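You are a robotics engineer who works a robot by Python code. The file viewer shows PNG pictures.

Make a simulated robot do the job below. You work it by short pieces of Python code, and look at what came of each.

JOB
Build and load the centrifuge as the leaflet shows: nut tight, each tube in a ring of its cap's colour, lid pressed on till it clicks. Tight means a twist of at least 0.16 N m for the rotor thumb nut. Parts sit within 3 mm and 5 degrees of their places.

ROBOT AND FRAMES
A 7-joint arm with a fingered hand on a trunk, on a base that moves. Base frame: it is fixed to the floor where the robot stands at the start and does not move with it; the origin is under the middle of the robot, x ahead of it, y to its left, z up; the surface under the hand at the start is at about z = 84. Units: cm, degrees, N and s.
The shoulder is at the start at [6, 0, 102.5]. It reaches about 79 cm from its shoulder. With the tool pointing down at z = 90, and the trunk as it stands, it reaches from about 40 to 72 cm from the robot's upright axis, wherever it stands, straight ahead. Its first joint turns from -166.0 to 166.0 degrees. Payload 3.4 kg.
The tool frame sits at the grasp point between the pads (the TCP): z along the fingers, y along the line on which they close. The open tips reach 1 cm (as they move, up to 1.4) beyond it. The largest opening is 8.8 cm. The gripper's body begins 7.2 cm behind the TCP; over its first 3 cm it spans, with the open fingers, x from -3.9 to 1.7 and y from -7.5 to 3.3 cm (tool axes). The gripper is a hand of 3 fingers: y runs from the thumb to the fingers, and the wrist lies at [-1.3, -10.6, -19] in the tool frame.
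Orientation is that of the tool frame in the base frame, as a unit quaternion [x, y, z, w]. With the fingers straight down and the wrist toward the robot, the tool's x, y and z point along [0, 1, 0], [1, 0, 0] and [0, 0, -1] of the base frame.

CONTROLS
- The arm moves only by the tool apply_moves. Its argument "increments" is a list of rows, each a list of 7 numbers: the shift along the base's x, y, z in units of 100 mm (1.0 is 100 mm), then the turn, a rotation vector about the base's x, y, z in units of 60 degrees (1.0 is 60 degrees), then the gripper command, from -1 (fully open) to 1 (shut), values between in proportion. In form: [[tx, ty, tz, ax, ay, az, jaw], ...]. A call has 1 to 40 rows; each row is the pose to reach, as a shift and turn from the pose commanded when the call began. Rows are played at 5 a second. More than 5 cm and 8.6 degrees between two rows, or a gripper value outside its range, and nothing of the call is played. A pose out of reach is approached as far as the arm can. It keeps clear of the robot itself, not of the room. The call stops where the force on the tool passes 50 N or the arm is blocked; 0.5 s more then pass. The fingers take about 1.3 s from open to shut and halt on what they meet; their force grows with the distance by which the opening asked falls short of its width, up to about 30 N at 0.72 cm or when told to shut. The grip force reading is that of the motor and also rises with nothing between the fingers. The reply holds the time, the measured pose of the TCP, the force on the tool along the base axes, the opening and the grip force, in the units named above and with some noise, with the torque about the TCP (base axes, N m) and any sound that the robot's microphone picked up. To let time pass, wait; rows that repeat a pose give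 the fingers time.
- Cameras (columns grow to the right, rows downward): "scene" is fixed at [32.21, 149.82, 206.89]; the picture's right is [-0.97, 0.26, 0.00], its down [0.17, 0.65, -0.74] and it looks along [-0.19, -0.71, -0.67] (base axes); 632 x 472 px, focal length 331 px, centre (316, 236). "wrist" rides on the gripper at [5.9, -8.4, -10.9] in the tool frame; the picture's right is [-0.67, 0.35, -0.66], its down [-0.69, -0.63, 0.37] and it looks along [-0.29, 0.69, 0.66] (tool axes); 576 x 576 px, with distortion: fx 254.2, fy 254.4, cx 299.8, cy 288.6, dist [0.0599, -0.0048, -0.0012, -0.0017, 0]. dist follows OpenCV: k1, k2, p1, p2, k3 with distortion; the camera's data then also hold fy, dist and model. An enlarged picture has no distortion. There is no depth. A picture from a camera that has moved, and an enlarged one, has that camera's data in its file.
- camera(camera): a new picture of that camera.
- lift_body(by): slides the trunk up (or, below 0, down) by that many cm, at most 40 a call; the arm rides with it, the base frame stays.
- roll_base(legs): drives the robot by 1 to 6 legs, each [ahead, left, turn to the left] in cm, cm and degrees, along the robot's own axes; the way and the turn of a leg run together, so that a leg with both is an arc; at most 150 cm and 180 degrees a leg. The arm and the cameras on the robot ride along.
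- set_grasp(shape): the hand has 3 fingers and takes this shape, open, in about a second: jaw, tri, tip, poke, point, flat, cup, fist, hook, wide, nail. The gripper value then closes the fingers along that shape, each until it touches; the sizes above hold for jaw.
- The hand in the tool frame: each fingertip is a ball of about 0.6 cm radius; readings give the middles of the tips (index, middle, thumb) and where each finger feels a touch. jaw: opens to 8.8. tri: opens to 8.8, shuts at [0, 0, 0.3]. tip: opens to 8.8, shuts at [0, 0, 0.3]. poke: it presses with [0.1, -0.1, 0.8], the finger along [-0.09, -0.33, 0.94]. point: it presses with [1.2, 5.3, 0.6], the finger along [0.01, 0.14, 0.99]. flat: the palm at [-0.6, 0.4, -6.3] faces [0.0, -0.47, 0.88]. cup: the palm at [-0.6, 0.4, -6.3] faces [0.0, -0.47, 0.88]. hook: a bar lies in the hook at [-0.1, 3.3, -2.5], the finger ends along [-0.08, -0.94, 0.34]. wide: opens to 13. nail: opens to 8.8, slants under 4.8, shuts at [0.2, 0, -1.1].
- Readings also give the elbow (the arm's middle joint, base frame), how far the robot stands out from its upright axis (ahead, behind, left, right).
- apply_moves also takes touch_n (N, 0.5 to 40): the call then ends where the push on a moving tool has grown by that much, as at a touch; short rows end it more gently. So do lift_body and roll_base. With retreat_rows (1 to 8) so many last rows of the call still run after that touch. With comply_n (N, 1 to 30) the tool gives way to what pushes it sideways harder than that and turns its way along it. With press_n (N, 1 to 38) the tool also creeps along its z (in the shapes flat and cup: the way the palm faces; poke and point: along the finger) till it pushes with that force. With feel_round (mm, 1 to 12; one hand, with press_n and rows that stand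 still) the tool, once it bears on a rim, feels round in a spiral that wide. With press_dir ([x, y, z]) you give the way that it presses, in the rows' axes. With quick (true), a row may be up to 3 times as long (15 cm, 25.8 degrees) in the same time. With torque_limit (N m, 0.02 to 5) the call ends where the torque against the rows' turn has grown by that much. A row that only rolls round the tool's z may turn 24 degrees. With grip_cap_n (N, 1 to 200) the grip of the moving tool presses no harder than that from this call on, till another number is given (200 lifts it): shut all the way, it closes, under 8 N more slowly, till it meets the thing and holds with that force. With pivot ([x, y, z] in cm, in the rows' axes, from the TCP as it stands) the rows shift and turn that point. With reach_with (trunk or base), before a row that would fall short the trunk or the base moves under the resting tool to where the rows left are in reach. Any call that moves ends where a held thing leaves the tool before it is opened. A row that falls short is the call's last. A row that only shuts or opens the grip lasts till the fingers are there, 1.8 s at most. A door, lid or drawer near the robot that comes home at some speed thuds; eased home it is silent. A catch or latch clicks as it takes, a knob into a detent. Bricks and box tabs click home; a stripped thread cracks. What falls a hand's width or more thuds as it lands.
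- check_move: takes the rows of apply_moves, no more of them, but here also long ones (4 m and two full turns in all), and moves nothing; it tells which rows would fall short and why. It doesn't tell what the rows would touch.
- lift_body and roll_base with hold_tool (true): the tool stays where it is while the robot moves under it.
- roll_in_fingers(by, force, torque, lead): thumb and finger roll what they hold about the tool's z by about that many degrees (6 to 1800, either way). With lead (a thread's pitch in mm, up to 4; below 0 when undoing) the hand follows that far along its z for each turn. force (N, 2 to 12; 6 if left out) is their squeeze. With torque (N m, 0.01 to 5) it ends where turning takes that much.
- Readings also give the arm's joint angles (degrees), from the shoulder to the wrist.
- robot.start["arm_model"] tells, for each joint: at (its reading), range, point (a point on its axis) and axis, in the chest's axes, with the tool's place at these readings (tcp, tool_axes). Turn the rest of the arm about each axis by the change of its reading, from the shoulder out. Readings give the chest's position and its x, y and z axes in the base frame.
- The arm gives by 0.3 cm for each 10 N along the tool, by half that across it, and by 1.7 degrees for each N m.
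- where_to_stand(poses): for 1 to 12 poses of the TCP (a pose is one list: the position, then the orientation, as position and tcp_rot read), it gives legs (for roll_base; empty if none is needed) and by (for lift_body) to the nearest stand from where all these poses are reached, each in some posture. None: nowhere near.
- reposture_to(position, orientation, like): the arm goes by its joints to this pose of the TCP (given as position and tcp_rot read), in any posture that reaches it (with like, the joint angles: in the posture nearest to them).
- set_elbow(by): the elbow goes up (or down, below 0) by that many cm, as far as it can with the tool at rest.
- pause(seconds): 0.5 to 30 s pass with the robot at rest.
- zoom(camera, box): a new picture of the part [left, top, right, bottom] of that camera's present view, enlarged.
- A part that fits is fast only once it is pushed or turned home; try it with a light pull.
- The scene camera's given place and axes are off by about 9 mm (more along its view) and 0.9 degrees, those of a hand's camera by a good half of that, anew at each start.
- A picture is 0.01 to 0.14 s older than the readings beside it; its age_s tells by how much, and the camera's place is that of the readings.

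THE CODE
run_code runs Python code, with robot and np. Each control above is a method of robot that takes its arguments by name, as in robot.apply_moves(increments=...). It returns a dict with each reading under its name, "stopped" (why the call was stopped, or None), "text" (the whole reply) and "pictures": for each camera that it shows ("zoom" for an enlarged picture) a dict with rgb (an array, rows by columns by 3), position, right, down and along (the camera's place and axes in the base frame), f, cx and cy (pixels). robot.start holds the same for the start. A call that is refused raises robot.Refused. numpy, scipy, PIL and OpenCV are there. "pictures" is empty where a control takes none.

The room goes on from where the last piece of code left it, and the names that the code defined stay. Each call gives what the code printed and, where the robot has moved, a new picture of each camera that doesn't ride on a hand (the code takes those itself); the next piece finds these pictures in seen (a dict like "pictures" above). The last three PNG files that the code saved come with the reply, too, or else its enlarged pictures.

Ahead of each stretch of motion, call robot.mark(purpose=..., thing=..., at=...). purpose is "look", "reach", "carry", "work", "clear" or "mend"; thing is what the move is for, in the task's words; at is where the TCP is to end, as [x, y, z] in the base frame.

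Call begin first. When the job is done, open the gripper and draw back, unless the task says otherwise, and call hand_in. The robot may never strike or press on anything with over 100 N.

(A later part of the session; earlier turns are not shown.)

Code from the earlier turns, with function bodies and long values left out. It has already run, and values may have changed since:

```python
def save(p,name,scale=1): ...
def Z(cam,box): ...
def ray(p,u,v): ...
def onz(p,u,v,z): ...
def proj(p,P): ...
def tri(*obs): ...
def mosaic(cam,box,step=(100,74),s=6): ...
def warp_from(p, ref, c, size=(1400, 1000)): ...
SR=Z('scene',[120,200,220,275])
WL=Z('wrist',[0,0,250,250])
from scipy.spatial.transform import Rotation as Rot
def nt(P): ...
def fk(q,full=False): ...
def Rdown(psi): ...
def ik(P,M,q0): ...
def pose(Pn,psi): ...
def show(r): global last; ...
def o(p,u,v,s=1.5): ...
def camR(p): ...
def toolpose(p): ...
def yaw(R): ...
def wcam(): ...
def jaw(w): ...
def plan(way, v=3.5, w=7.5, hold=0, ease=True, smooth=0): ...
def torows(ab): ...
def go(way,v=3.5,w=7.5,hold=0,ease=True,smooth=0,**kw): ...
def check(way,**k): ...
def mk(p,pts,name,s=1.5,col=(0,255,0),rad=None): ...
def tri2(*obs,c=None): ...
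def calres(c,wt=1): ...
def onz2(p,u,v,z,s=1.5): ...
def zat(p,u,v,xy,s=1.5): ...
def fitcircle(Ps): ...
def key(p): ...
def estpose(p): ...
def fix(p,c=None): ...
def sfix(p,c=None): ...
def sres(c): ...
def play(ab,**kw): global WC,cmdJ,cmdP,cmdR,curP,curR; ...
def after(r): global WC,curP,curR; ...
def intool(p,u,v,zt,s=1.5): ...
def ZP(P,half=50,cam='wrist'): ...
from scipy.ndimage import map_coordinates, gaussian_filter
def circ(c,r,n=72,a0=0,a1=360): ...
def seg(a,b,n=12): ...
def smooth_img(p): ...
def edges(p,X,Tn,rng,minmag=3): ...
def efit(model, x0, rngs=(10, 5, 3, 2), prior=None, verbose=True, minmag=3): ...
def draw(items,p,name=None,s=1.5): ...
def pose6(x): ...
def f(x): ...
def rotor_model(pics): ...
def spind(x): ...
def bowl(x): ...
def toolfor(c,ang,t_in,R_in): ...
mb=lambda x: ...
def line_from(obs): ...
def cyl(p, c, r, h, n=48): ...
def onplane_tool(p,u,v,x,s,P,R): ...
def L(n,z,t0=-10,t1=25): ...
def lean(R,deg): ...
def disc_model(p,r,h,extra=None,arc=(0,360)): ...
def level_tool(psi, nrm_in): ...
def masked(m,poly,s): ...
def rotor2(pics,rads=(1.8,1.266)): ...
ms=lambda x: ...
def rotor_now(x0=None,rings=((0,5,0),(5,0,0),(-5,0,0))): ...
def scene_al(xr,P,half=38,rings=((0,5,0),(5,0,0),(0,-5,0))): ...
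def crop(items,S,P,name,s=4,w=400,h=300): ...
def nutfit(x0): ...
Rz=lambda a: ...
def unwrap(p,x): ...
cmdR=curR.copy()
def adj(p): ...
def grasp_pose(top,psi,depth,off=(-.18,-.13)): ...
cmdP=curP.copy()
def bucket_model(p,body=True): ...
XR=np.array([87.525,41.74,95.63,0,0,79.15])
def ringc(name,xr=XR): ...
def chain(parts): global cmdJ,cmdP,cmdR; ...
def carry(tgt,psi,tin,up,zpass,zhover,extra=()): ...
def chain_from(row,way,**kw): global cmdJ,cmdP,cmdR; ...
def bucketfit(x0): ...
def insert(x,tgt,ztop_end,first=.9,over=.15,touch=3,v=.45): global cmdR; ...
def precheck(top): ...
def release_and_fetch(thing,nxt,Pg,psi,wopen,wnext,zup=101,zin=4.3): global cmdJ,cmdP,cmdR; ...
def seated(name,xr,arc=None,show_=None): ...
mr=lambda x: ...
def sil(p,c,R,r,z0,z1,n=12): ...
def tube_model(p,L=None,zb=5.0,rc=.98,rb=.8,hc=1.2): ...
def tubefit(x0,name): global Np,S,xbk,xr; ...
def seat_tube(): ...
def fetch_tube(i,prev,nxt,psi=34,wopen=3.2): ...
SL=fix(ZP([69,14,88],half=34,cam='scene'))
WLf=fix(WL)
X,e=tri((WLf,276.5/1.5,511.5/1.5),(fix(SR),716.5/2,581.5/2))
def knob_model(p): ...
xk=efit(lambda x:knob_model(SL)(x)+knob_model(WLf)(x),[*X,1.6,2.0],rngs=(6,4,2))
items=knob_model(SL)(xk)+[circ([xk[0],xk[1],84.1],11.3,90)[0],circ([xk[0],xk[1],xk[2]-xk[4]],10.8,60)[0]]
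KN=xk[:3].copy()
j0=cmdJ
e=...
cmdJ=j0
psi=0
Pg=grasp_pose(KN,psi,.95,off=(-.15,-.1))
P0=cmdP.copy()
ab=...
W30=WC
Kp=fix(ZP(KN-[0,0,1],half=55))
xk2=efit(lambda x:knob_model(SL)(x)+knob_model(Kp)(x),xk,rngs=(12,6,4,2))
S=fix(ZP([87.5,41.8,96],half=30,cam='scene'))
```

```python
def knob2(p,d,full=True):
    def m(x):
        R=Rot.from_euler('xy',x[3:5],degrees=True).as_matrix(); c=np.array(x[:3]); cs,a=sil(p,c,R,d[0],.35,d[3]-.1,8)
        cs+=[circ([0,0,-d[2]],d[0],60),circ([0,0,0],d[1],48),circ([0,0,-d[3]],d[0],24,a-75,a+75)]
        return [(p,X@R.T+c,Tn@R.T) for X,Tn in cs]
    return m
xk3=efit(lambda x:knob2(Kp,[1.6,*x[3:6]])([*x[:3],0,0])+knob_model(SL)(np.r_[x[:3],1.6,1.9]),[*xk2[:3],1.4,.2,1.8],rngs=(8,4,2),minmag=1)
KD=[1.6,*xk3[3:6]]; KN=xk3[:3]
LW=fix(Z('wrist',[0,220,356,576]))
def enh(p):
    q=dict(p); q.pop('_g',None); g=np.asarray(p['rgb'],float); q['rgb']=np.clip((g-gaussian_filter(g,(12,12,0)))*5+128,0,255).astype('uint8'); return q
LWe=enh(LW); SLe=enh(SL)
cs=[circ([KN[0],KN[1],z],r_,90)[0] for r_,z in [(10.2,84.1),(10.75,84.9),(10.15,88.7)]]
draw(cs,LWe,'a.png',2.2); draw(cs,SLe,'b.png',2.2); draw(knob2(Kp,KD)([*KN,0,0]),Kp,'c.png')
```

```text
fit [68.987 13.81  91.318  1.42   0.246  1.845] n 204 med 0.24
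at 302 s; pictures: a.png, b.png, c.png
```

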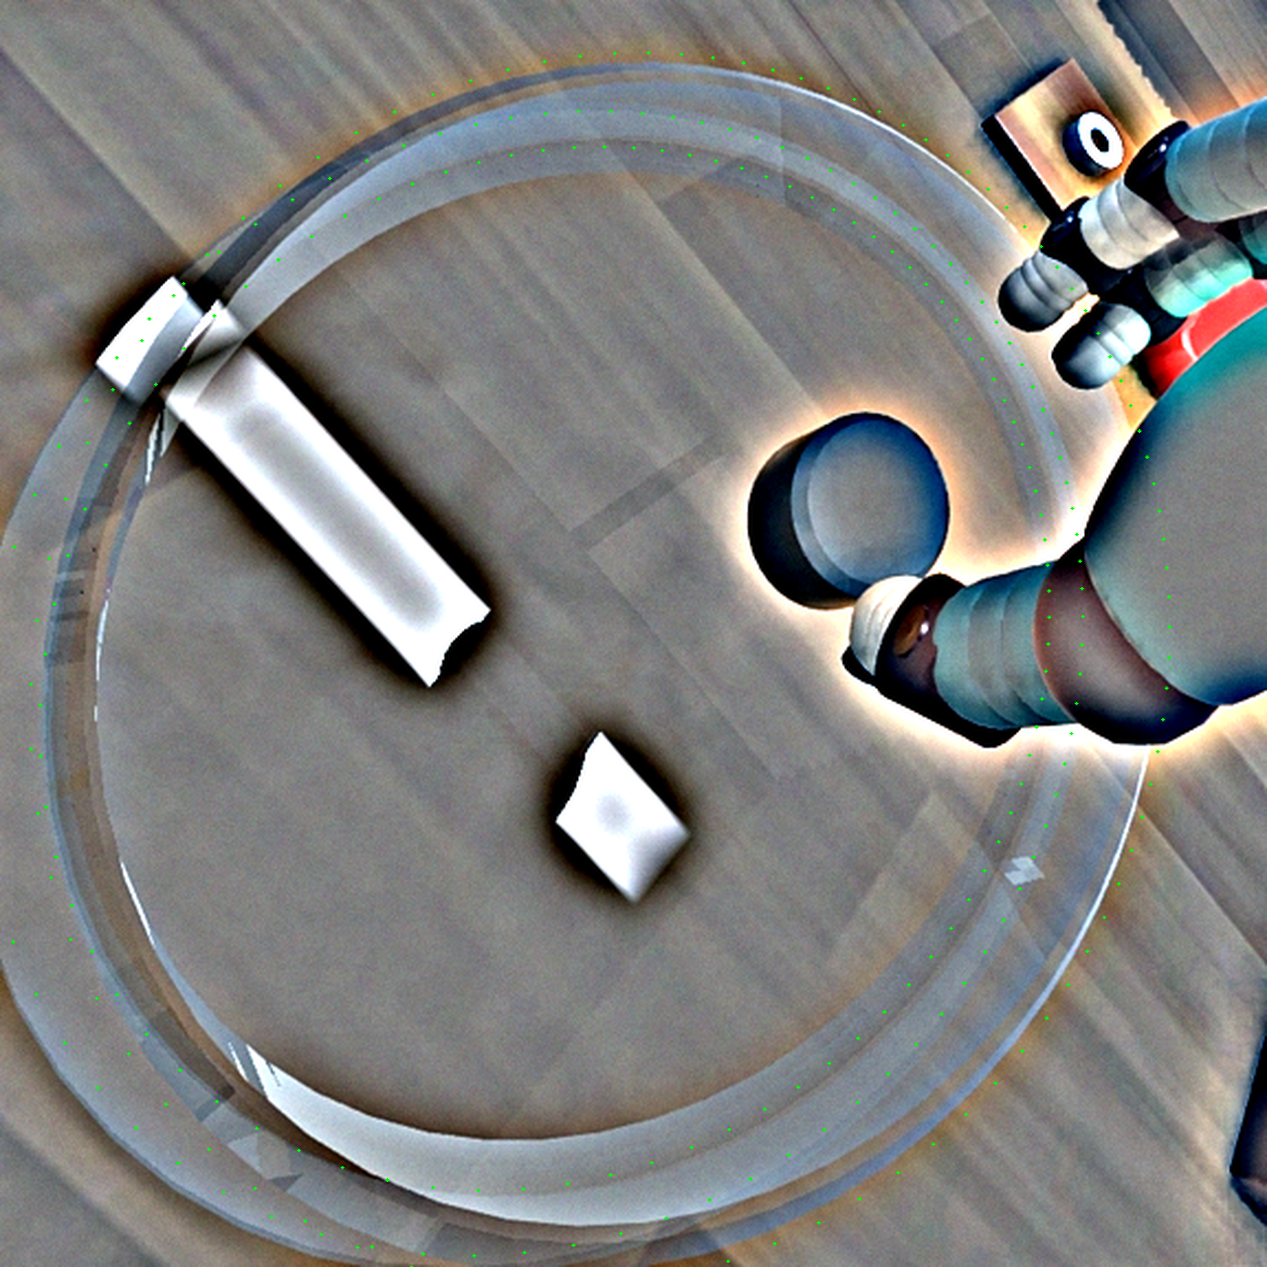

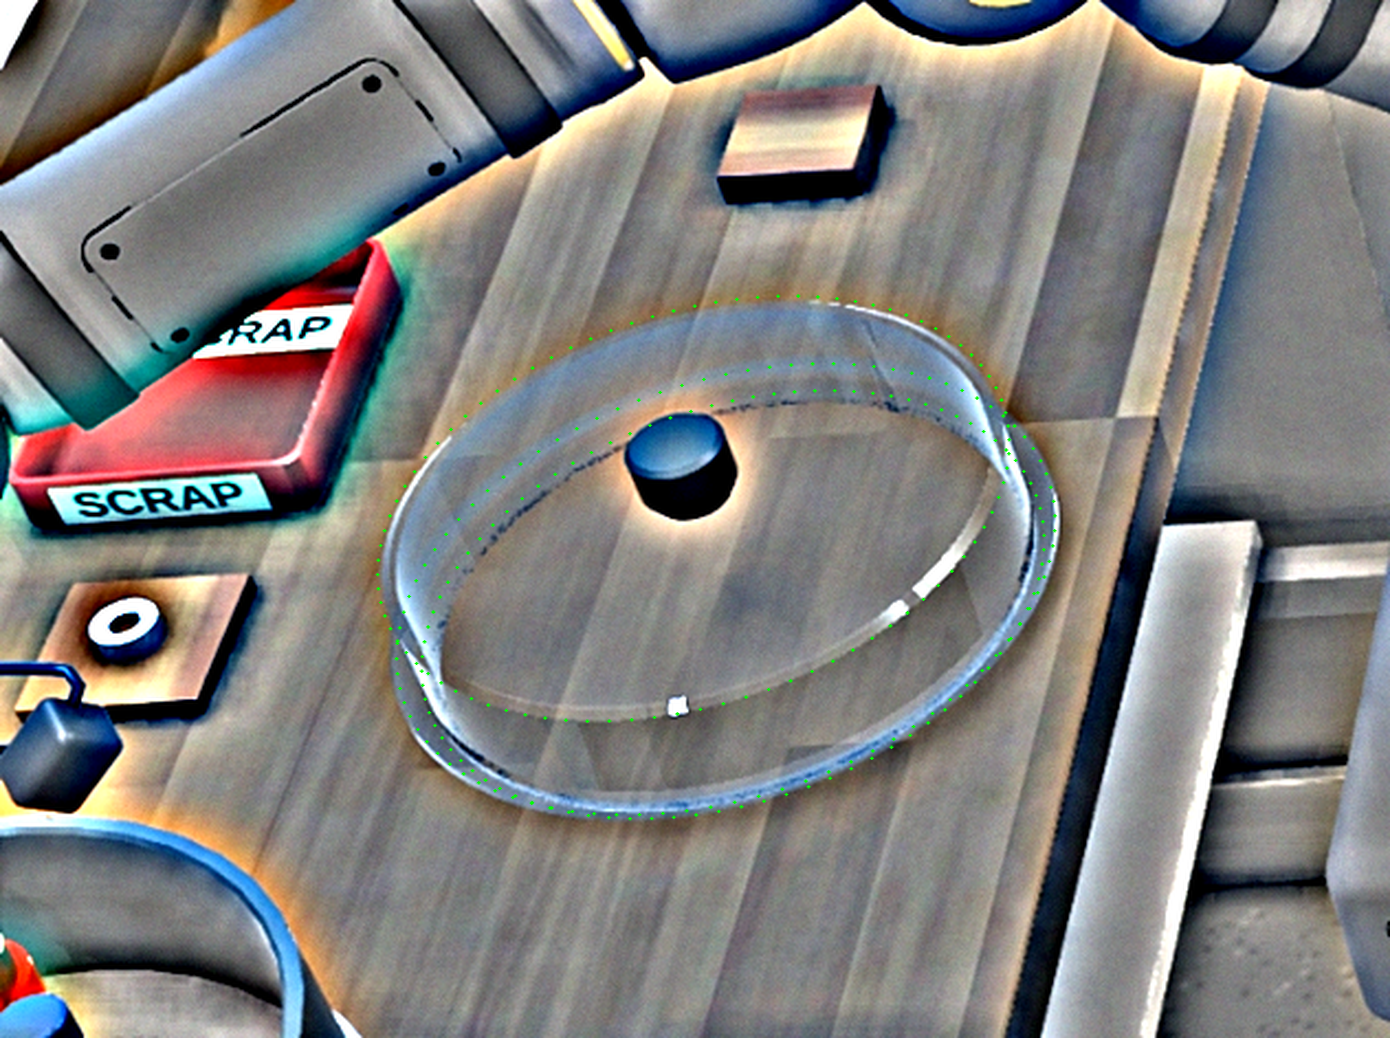

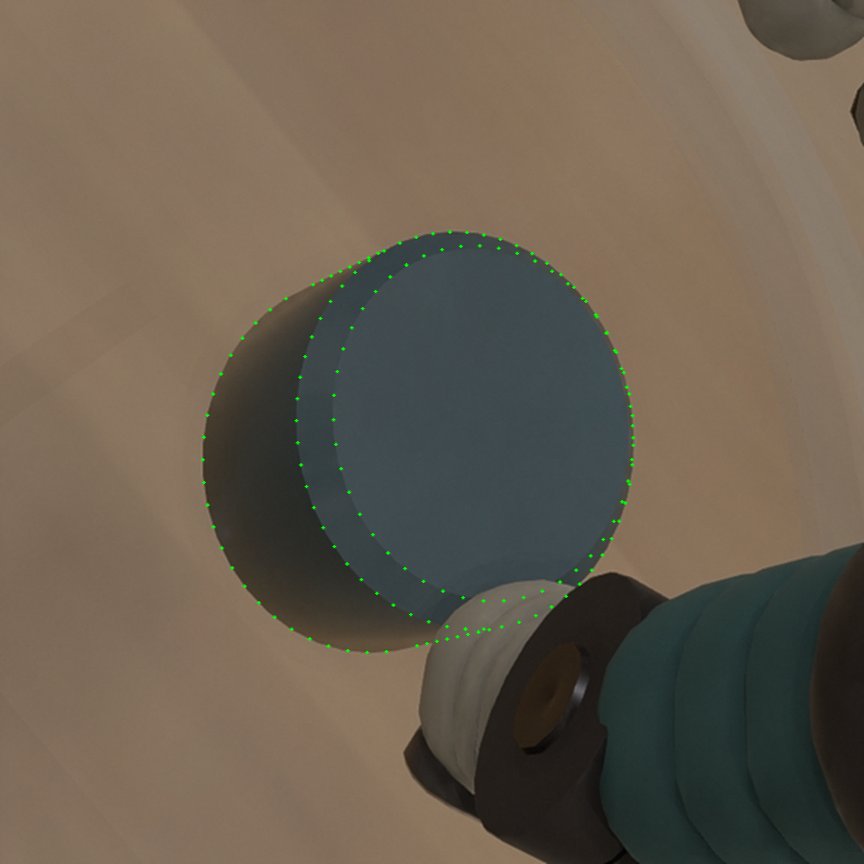

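```python
def lid_sil(p,d,arcs=(80,80)):
    def m(x):
        R=Rot.from_euler('xy',x[3:5],degrees=True).as_matrix(); c=np.array(x[:3]); cam=R.T@(p['position']-c); a=np.degrees(np.arctan2(cam[1],cam[0]))
        cs=[circ([0,0,-d[1]],d[0],70,a+180-arcs[0],a+180+arcs[0]),circ([0,0,-d[3]],d[2],70,a-arcs[1],a+arcs[1])]
        return [(p,X@R.T+c,Tn@R.T) for X,Tn in cs]
    return m
LD=efit(lambda d:lid_sil(SL,d,(90,100))([*KN,0,0]),[10.1,2.8,10.75,6.4],rngs=(4,3,2),minmag=1)
cmdP=curP.copy()
Pg=grasp_pose(KN,0,1.08,off=(-.13,-.1))
robot.mark(purpose='reach',thing='lid',at=[float(x) for x in Pg])
r=go([(Pg,0,None)],v=1.2)
Kp=fix(Z('wrist',[215,270,355,410])); x=efit(lambda x:knob2(Kp,KD)([*x,0,0]),KN,rngs=(12,8,4,2),minmag=1); t=curR.T@(x-curP); print('in tool',t)
assert np.abs(t-[-.13,-.1,-.8]).max()<.3
r=go([(None,None,1.0)],hold=3,grip_cap_n=18)
Kp=fix(Z('wrist',[215,270,355,410])); polyK=[[(230,580),(420,565),(600,575),(600,700),(210,700)]]
mk_=masked(knob2(Kp,KD),polyK,1.5); x=efit(mk_,[*x,0,0],rngs=(10,6,4,2),minmag=1); tin=curR.T@(x[:3]-curP); print('in tool',tin); draw(mk_(x),Kp,'a.png')
```

```text
fit [10.062  2.755 10.917  6.422] n 137 med 0.26
{'stopped': None, 'time_s': 303.9, 'position': [68.99, 13.95, 90.51], 'tcp_rot': [0.708, 0.706, 0.0, 0.0], 'ft_force': [-0.4, -0.4, -0.1], 'torque': [0.0, 0.0, -0.02], 'grip_width': 4.62, 'gripper_force': 0.0, 'fingertips': [[0.5, 2.99, 0.23], [-0.93, 2.89, 0.28], [0.03, -2.99, 0.24]], 'joint angles': [-24.9, -9.4, -27.1, 142.5, 26.6, 11.0, -39.8]}
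{"joints allow a turn about the tool's z of": [0.0, 0.0]}
est [69.05 13.89 90.62] yaw -0.18 tilt [ 0.07 -0.01] | cmd [69.09 13.94 90.52] 0.00
fit [68.997 13.83  91.388] n 128 med 0.23
in tool [-0.06 -0.05 -0.77]
{'stopped': None, 'time_s': 305.9, 'position': [69.04, 13.97, 90.51], 'tcp_rot': [0.708, 0.706, 0.0, 0.001], 'ft_force': [-1.0, -0.1, 0.3], 'torque': [0.02, -0.03, 0.0], 'grip_width': 2.45, 'gripper_force': 12.5, 'fingertips': [[0.53, 1.7, 0.27], [-0.89, 1.67, 0.32], [-0.07, -1.94, 0.16]], 'joint angles': [-25.0, -9.3, -27.2, 142.5, 26.8, 10.9, -39.9]}
{'mean force': [-0.08, -0.15, 0.11], 'touch': [[0.33, 1.43, 0.28], [-0.82, 1.39, 0.33], [0.02, -1.62, 0.22]], "joints allow a turn about the tool's z of": [0.0, 0.0]}
est [69.09 13.9  90.61] yaw -0.20 tilt [ 0.13 -0.03] | cmd [69.09 13.94 90.52] 0.00
fit [69.055 13.792 91.344 -0.143 -0.21 ] n 86 med 0.27
in tool [-0.11 -0.03 -0.73]
at 306 s; pictures: scene, a.png
```

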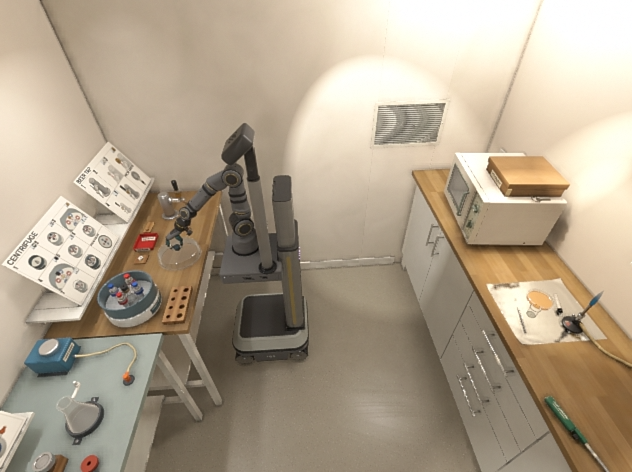

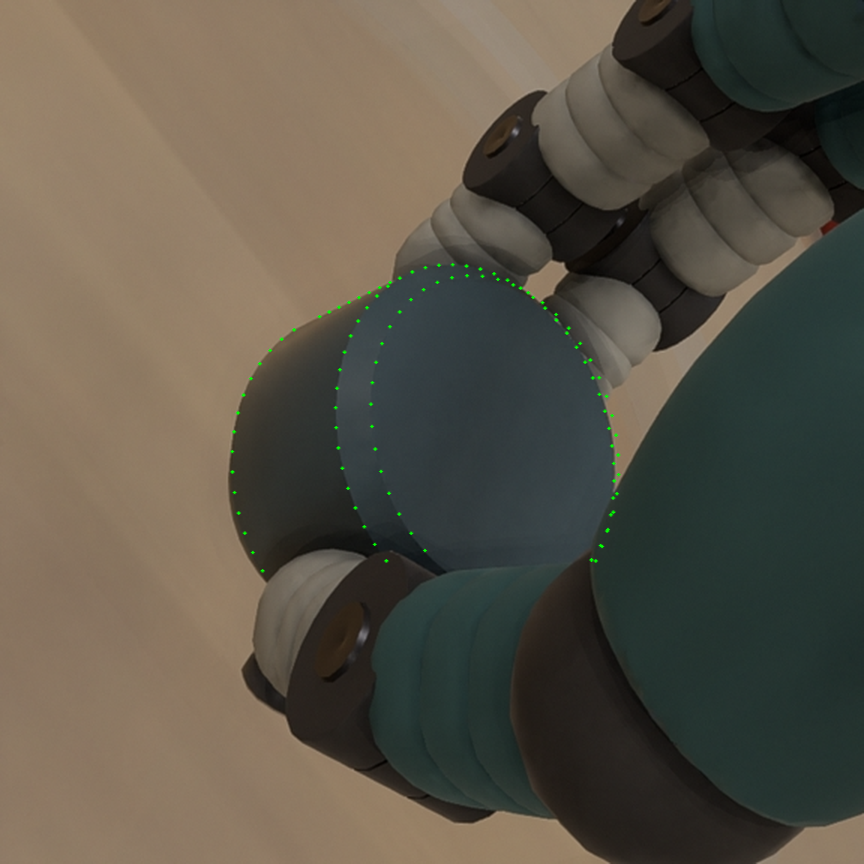

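```python
BC=np.array([87.49,41.77,96.6])
psi=24; Ph=np.r_[(BC-Rdown(psi)@tin)[:2],104.3]; P0=cmdP.copy(); u=Ph-P0; u[2]=0; u/=np.linalg.norm(u)
robot.mark(purpose='carry',thing='lid',at=[float(Ph[0]),float(Ph[1]),102.4])
ab=[(P0+[0,0,z],cmdR,cmdJ) for z in (.3,1.0,2.2,4)]
ab+=chain_from(ab[-1],[(P0+1.5*u+[0,0,10],1,None),(np.r_[(P0+6*u)[:2],106],4,None),(np.r_[(P0+12*u)[:2],108.3],9,None),(np.r_[(Ph-2*u)[:2],108.3],psi,None),(Ph+[0,0,2.2],psi,None),(Ph,psi,None)],v=2.6,smooth=1)
print(np.array([a[0] for a in ab])); print(robot.check_move(increments=torows(ab))['text'])
r=play(ab,) 
W31=WC; save(W31,'w.png',1.5)
Kp=fix(Z('wrist',[215,270,355,410])); mk_=masked(knob2(Kp,KD),polyK,1.5); xl=efit(mk_,[*(curP+curR@tin),0,0],rngs=(10,6,4,2),minmag=1); print('in tool',curR.T@(xl[:3]-curP)); draw(mk_(xl),Kp,'a.png')
S31=fix(ZP(BC+[0,0,2],half=32,cam='scene')); S31['position']=S31['position']+.12*S31['right']+.12*S31['down']
draw(lid_sil(S31,LD,(90,100))(xl)+[circ(BC,10.768,90)[0]],S31,'b.png',2.2)
```

```text
[[ 69.09  13.94  90.82]
 [ 69.09  13.94  91.52]
 [ 69.09  13.94  92.72]
 [ 69.09  13.94  94.52]
 [ 69.3   14.26  96.04]
 [ 69.59  14.71  98.17]
 [ 70.07  15.44 100.47]
 [ 70.82  16.57 102.53]
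 [ 71.71  17.93 104.41]
 [ 72.74  19.49 105.98]
 [ 73.94  21.32 107.09]
 [ 75.25  23.3  107.84]
 [ 76.59  25.34 108.22]
 [ 77.96  27.42 108.3 ]
 [ 79.34  29.52 108.3 ]
 [ 80.72  31.62 108.3 ]
 [ 82.1   33.71 108.3 ]
 [ 83.48  35.81 108.3 ]
 [ 84.85  37.91 108.3 ]
 [ 86.15  39.88 107.92]
 [ 87.07  41.28 106.77]
 [ 87.43  41.82 105.36]
 [ 87.47  41.88 104.3 ]]
every row is in reach
fingertips at the last pose, as now bent (base frame): [[88.9, 43.0, 104.1], [89.4, 41.7, 104.1], [85.7, 41.1, 104.2]]
{'stopped': None, 'time_s': 311.7, 'position': [87.52, 41.97, 104.36], 'tcp_rot': [0.547, 0.837, -0.001, 0.0], 'ft_force': [-0.2, -0.6, -2.9], 'torque': [-0.02, 0.02, -0.02], 'grip_width': 2.26, 'gripper_force': 18.0, 'fingertips': [[0.53, 1.7, 0.27], [-0.89, 1.67, 0.32], [-0.17, -2.01, 0.18]], 'joint angles': [-27.8, 28.7, 9.5, 68.4, -5.4, 46.4, 1.4]}
{'touch': [[0.34, 1.45, 0.3], [-0.77, 1.37, 0.33], [-0.24, -1.58, 0.18]], "joints allow a turn about the tool's z of": [70.0, -50.0]}
est [ 87.54  41.92 104.39] yaw 23.60 tilt [-0.11 -0.09] | cmd [ 87.47  41.88 104.3 ] 24.00
fit [ 87.773  41.709 104.9     1.214  -0.068] n 92 med 0.42
in tool [-0.28  0.13 -0.51]
at 312 s; pictures: scene, w.png, a.png, b.png
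```

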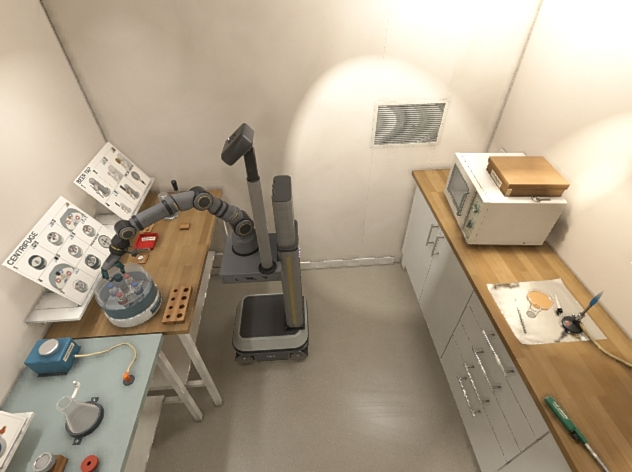

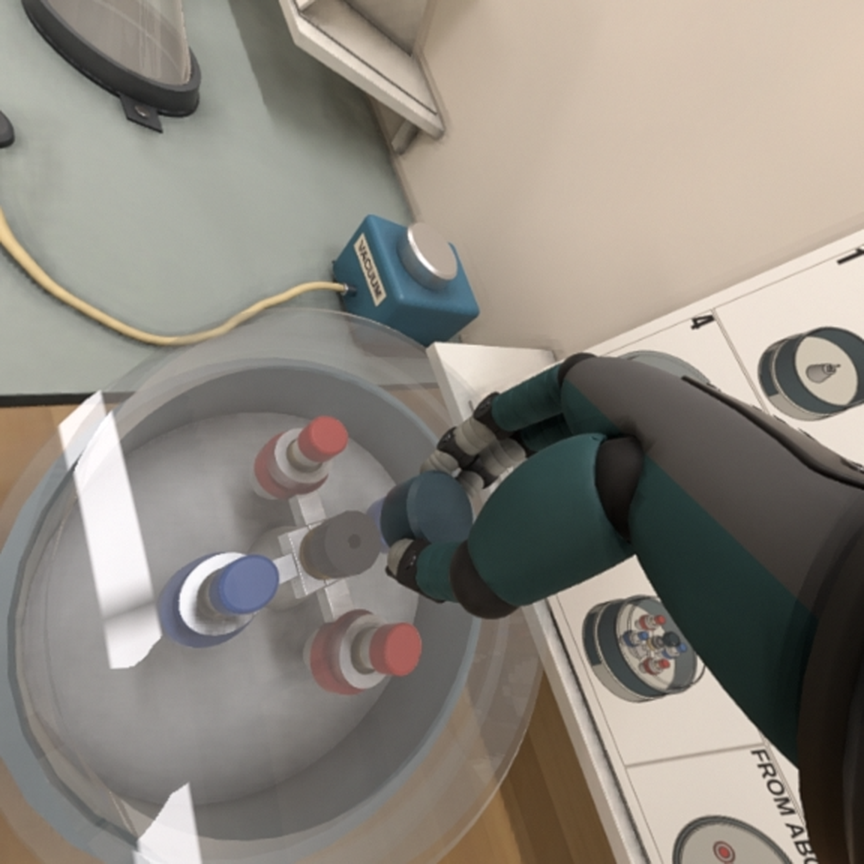

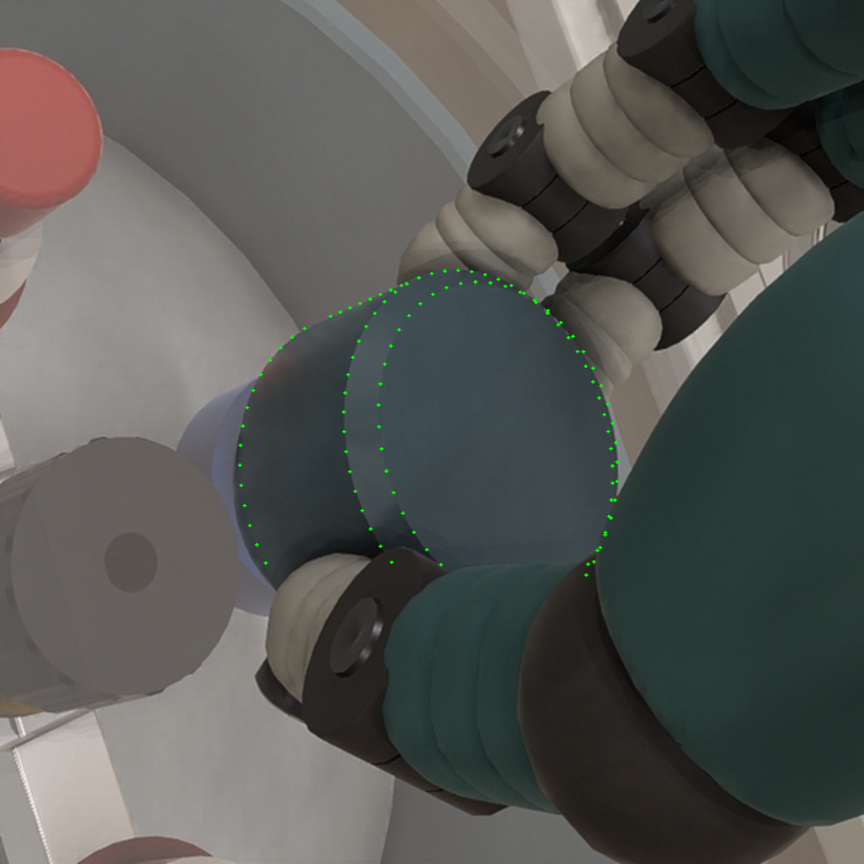

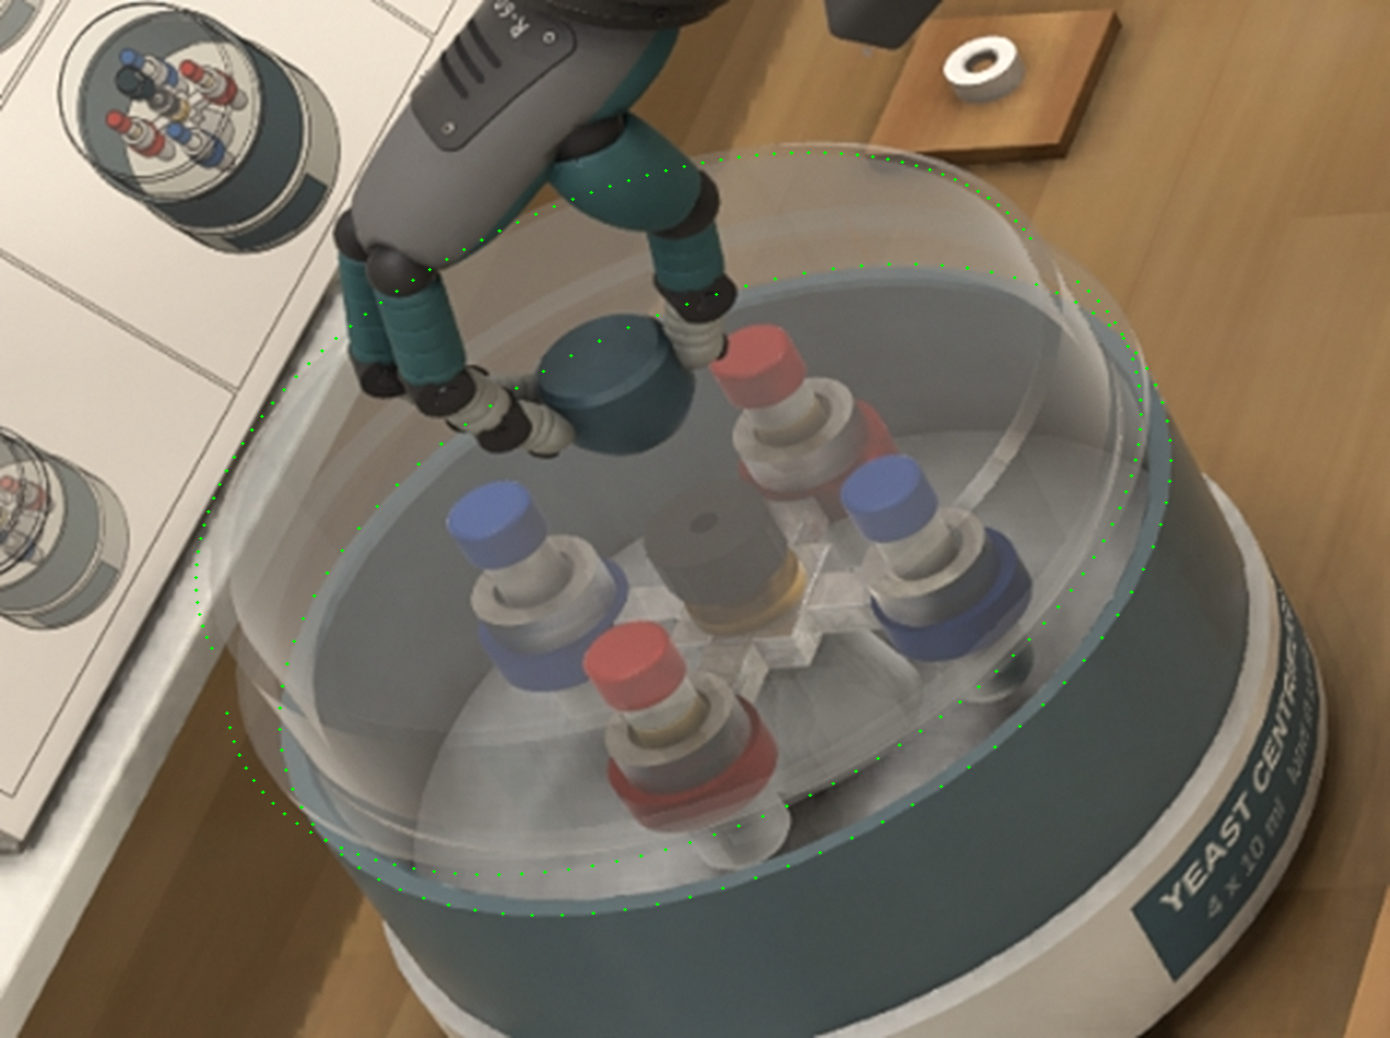

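```python
LW=fix(Z('wrist',[0,180,396,576]))
mb=lambda x:[(LW,*circ(x,10.768,120,35,135)),(LW,*circ(x,10.768,80,255,310))]
xbw=efit(mb,BC,rngs=(4,3,2),minmag=1.5)
xr,pics=rotor_now(XR,rings=((0,5,0),(5,0,0),(-5,0,0))) if 0 else (None,None)
Zn=fix(ZP([87.5,41.78,98.6],half=48)); mn=lambda x:[(Zn,*circ(x,1.448,60)),(Zn,*circ(x,.335,24))]
xn_=efit(mn,[87.49,41.78,98.6],rngs=(10,6,3,2),minmag=1)
S31=fix(ZP(BC+[0,0,2],half=32,cam='scene'))
d=efit(lambda d:[(S31,*circ(xbw+d[0]*S31['right']+d[1]*S31['down'],10.768,150,20,200))],[-.12,-.12],rngs=(3,2)); S31['position']=S31['position']-d[0]*S31['right']-d[1]*S31['down']
mS=masked(knob2(S31,KD),[[(655,300),(740,300),(740,385),(665,360)],[(510,370),(545,395),(580,440),(560,470),(500,450)]],2.2)
xl2=efit(lambda x:mk_(x)+mS(x)+lid_sil(S31,LD,(90,100))(x),[*(curP+curR@tin),0,0],rngs=(6,4,3,2),minmag=1); print('in tool',curR.T@(xl2[:3]-curP))
draw(lid_sil(S31,LD,(90,100))(xl2)+mS(xl2)+[circ(xbw,10.768,90)[0]],S31,'b.png',2.2)
draw(mb(xbw)+lid_sil(LW,LD,(110,70))(xl2),LW,'c.png',2.2); draw(mk_(xl2),Kp,'a.png')
```

```text
fit [87.511 41.782 96.558] n 190 med 0.2
fit [87.519 41.795 98.585] n 77 med 0.22
fit [-0.1   -0.128] n 149 med 0.05
fit [ 87.569  41.726 105.14    0.855   0.847] n 313 med 0.43
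in tool [-0.19 -0.05 -0.75]
at 312 s; pictures: b.png, c.png, a.png
```

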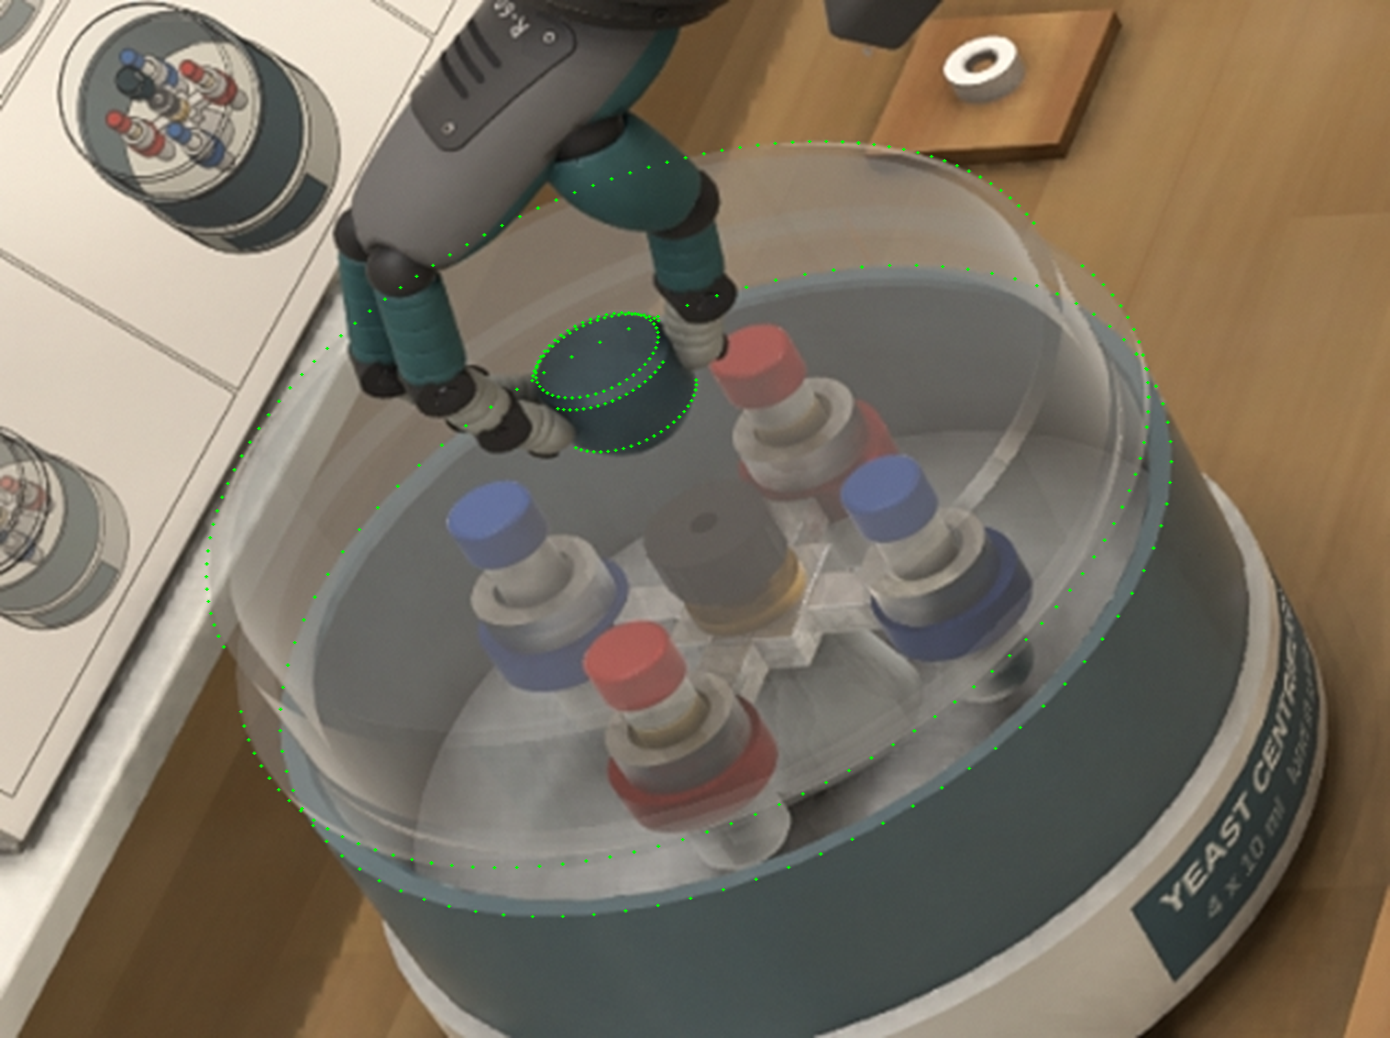

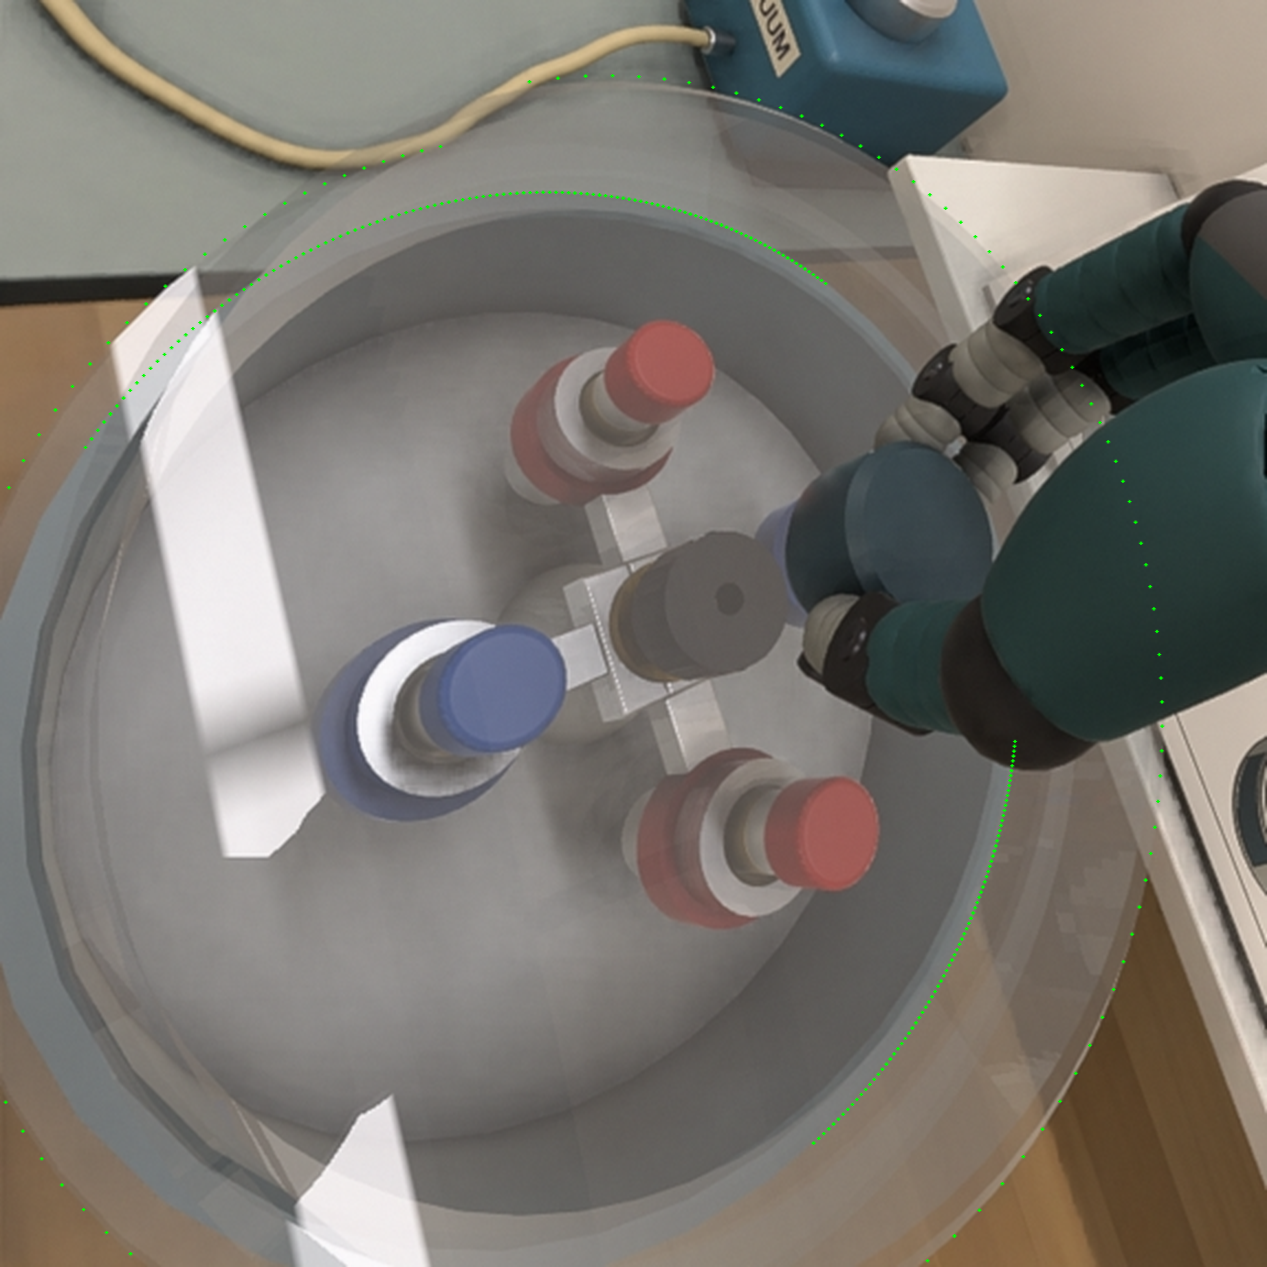

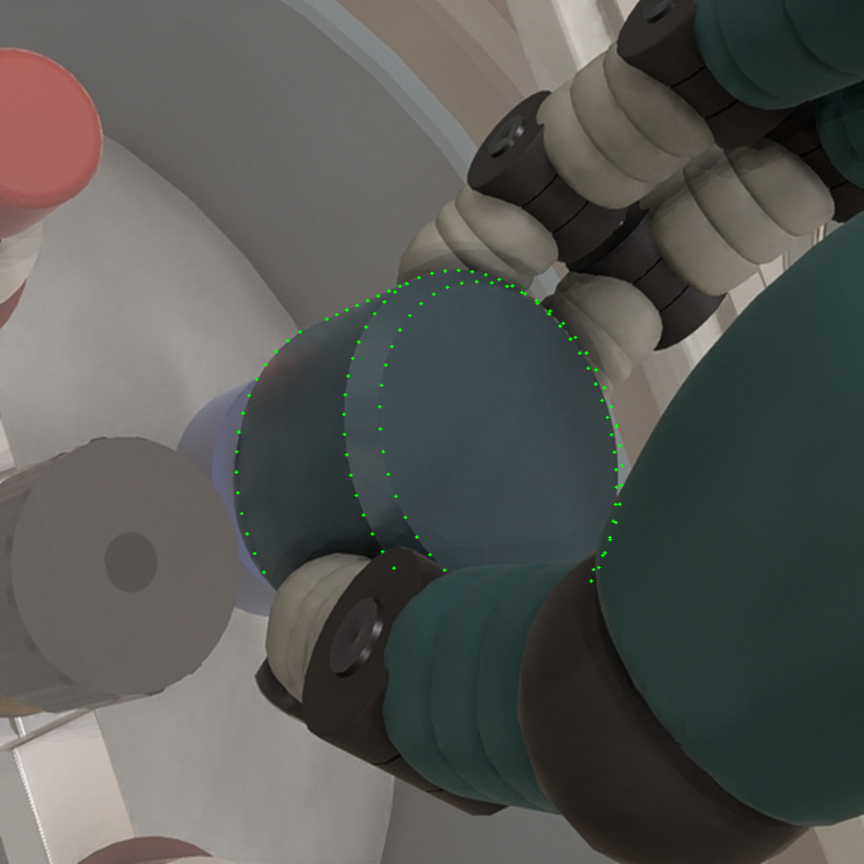

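```python
nrm=Rot.from_euler('xy',xl2[3:5],degrees=True).as_matrix()[:,2]; dR=Rot.from_rotvec(np.cross(nrm,[0,0,1])*.8).as_matrix()
bot=curP+dR@(xl2[:3]-7.0*nrm-curP); d=np.r_[np.array([87.515,41.788])-bot[:2],0]; print(d)
P1=cmdP+d; Rn=dR@cmdR; zc0=curP[2]; zk0=xl2[2]
r=go([(P1-[0,0,.6],Rn,None),(P1-[0,0,2.3],Rn,None)],v=.2,w=.5,ease=False,touch_n=7)
print('down',zc0-curP[2],'knob top',zk0-(zc0-curP[2])); print(r['text'])
S32=fix(ZP(BC+[0,0,2],half=32,cam='scene')); save(S32,'b.png',2.2); save(Z('wrist',[0,180,396,576]),'c.png',2)
```

```text
[-0.02  0.03  0.  ]
{'stopped': "stopped in row 12: the force on the tool changed by as much as was asked; the commanded pose now lies on the row's line, as far along as the tool got", 'time_s': 314.9, 'position': [87.45, 41.73, 102.43], 'tcp_rot': [0.548, 0.837, 0.0, 0.008], 'ft_force': [0.7, 0.1, 1.0], 'torque': [0.01, 0.01, 0.01], 'grip_width': 2.25, 'gripper_force': 18.1, 'fingertips': [[0.61, 1.7, 0.31], [-0.89, 1.67, 0.32], [-0.11, -1.95, 0.21]], 'joint angles': [-28.2, 28.4, 9.0, 72.4, -6.2, 42.2, 2.0]}
{'touch': [[0.43, 1.36, 0.34], [-0.81, 1.36, 0.33], [-0.01, -1.57, 0.27]], "joints allow a turn about the tool's z of": [70.0, -60.0], 'stopped in row 12': "the force on the tool changed by as much as was asked; the commanded pose now lies on the row's line, as far along as the tool got"}
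est [ 87.51  41.78 102.5 ] yaw 23.55 tilt [ 0.65 -0.5 ] | cmd [ 87.45  41.92 102.  ] 24.00
down 1.8931763947221754 knob top 103.24699085736425
time_s: 314.9
position: [87.45, 41.73, 102.43]
tcp_rot: [0.548, 0.837, 0.0, 0.008]
ft_force: [0.7, 0.1, 1.0]
torque: [0.01, 0.01, 0.01]
grip_width: 2.25
gripper_force: 18.1
shape: jaw
fingertips: [[0.61, 1.7, 0.31], [-0.89, 1.67, 0.32], [-0.11, -1.95, 0.21]]
touch: [[0.43, 1.36, 0.34], [-0.81, 1.36, 0.33], [-0.01, -1.57, 0.27]]
joint angles: [-28.2, 28.4, 9.0, 72.4, -6.2, 42.2, 2.0]
elbow: [49.74, 23.79, 123.57]
joints allow a turn about the tool's z of: [70.0, -60.0]
trunk travel left (down, up): [-49.8, 9.2]
robot x, y, heading: [29.09, 20.24, -12.1]
stands out: [57.4, 25.3, 37.0, 27.9]
chest position: [29.21, 20.15, 102.46]
chest axes: [[0.9778, -0.2095, 0.0001], [0.2095, 0.9778, -0.001], [0.0001, 0.001, 1.0]]
stopped in row 12: the force on the tool changed by as much as was asked; the commanded pose now lies on the row's line, as far along as the tool got
at 315 s; pictures: scene, b.png, c.png
```

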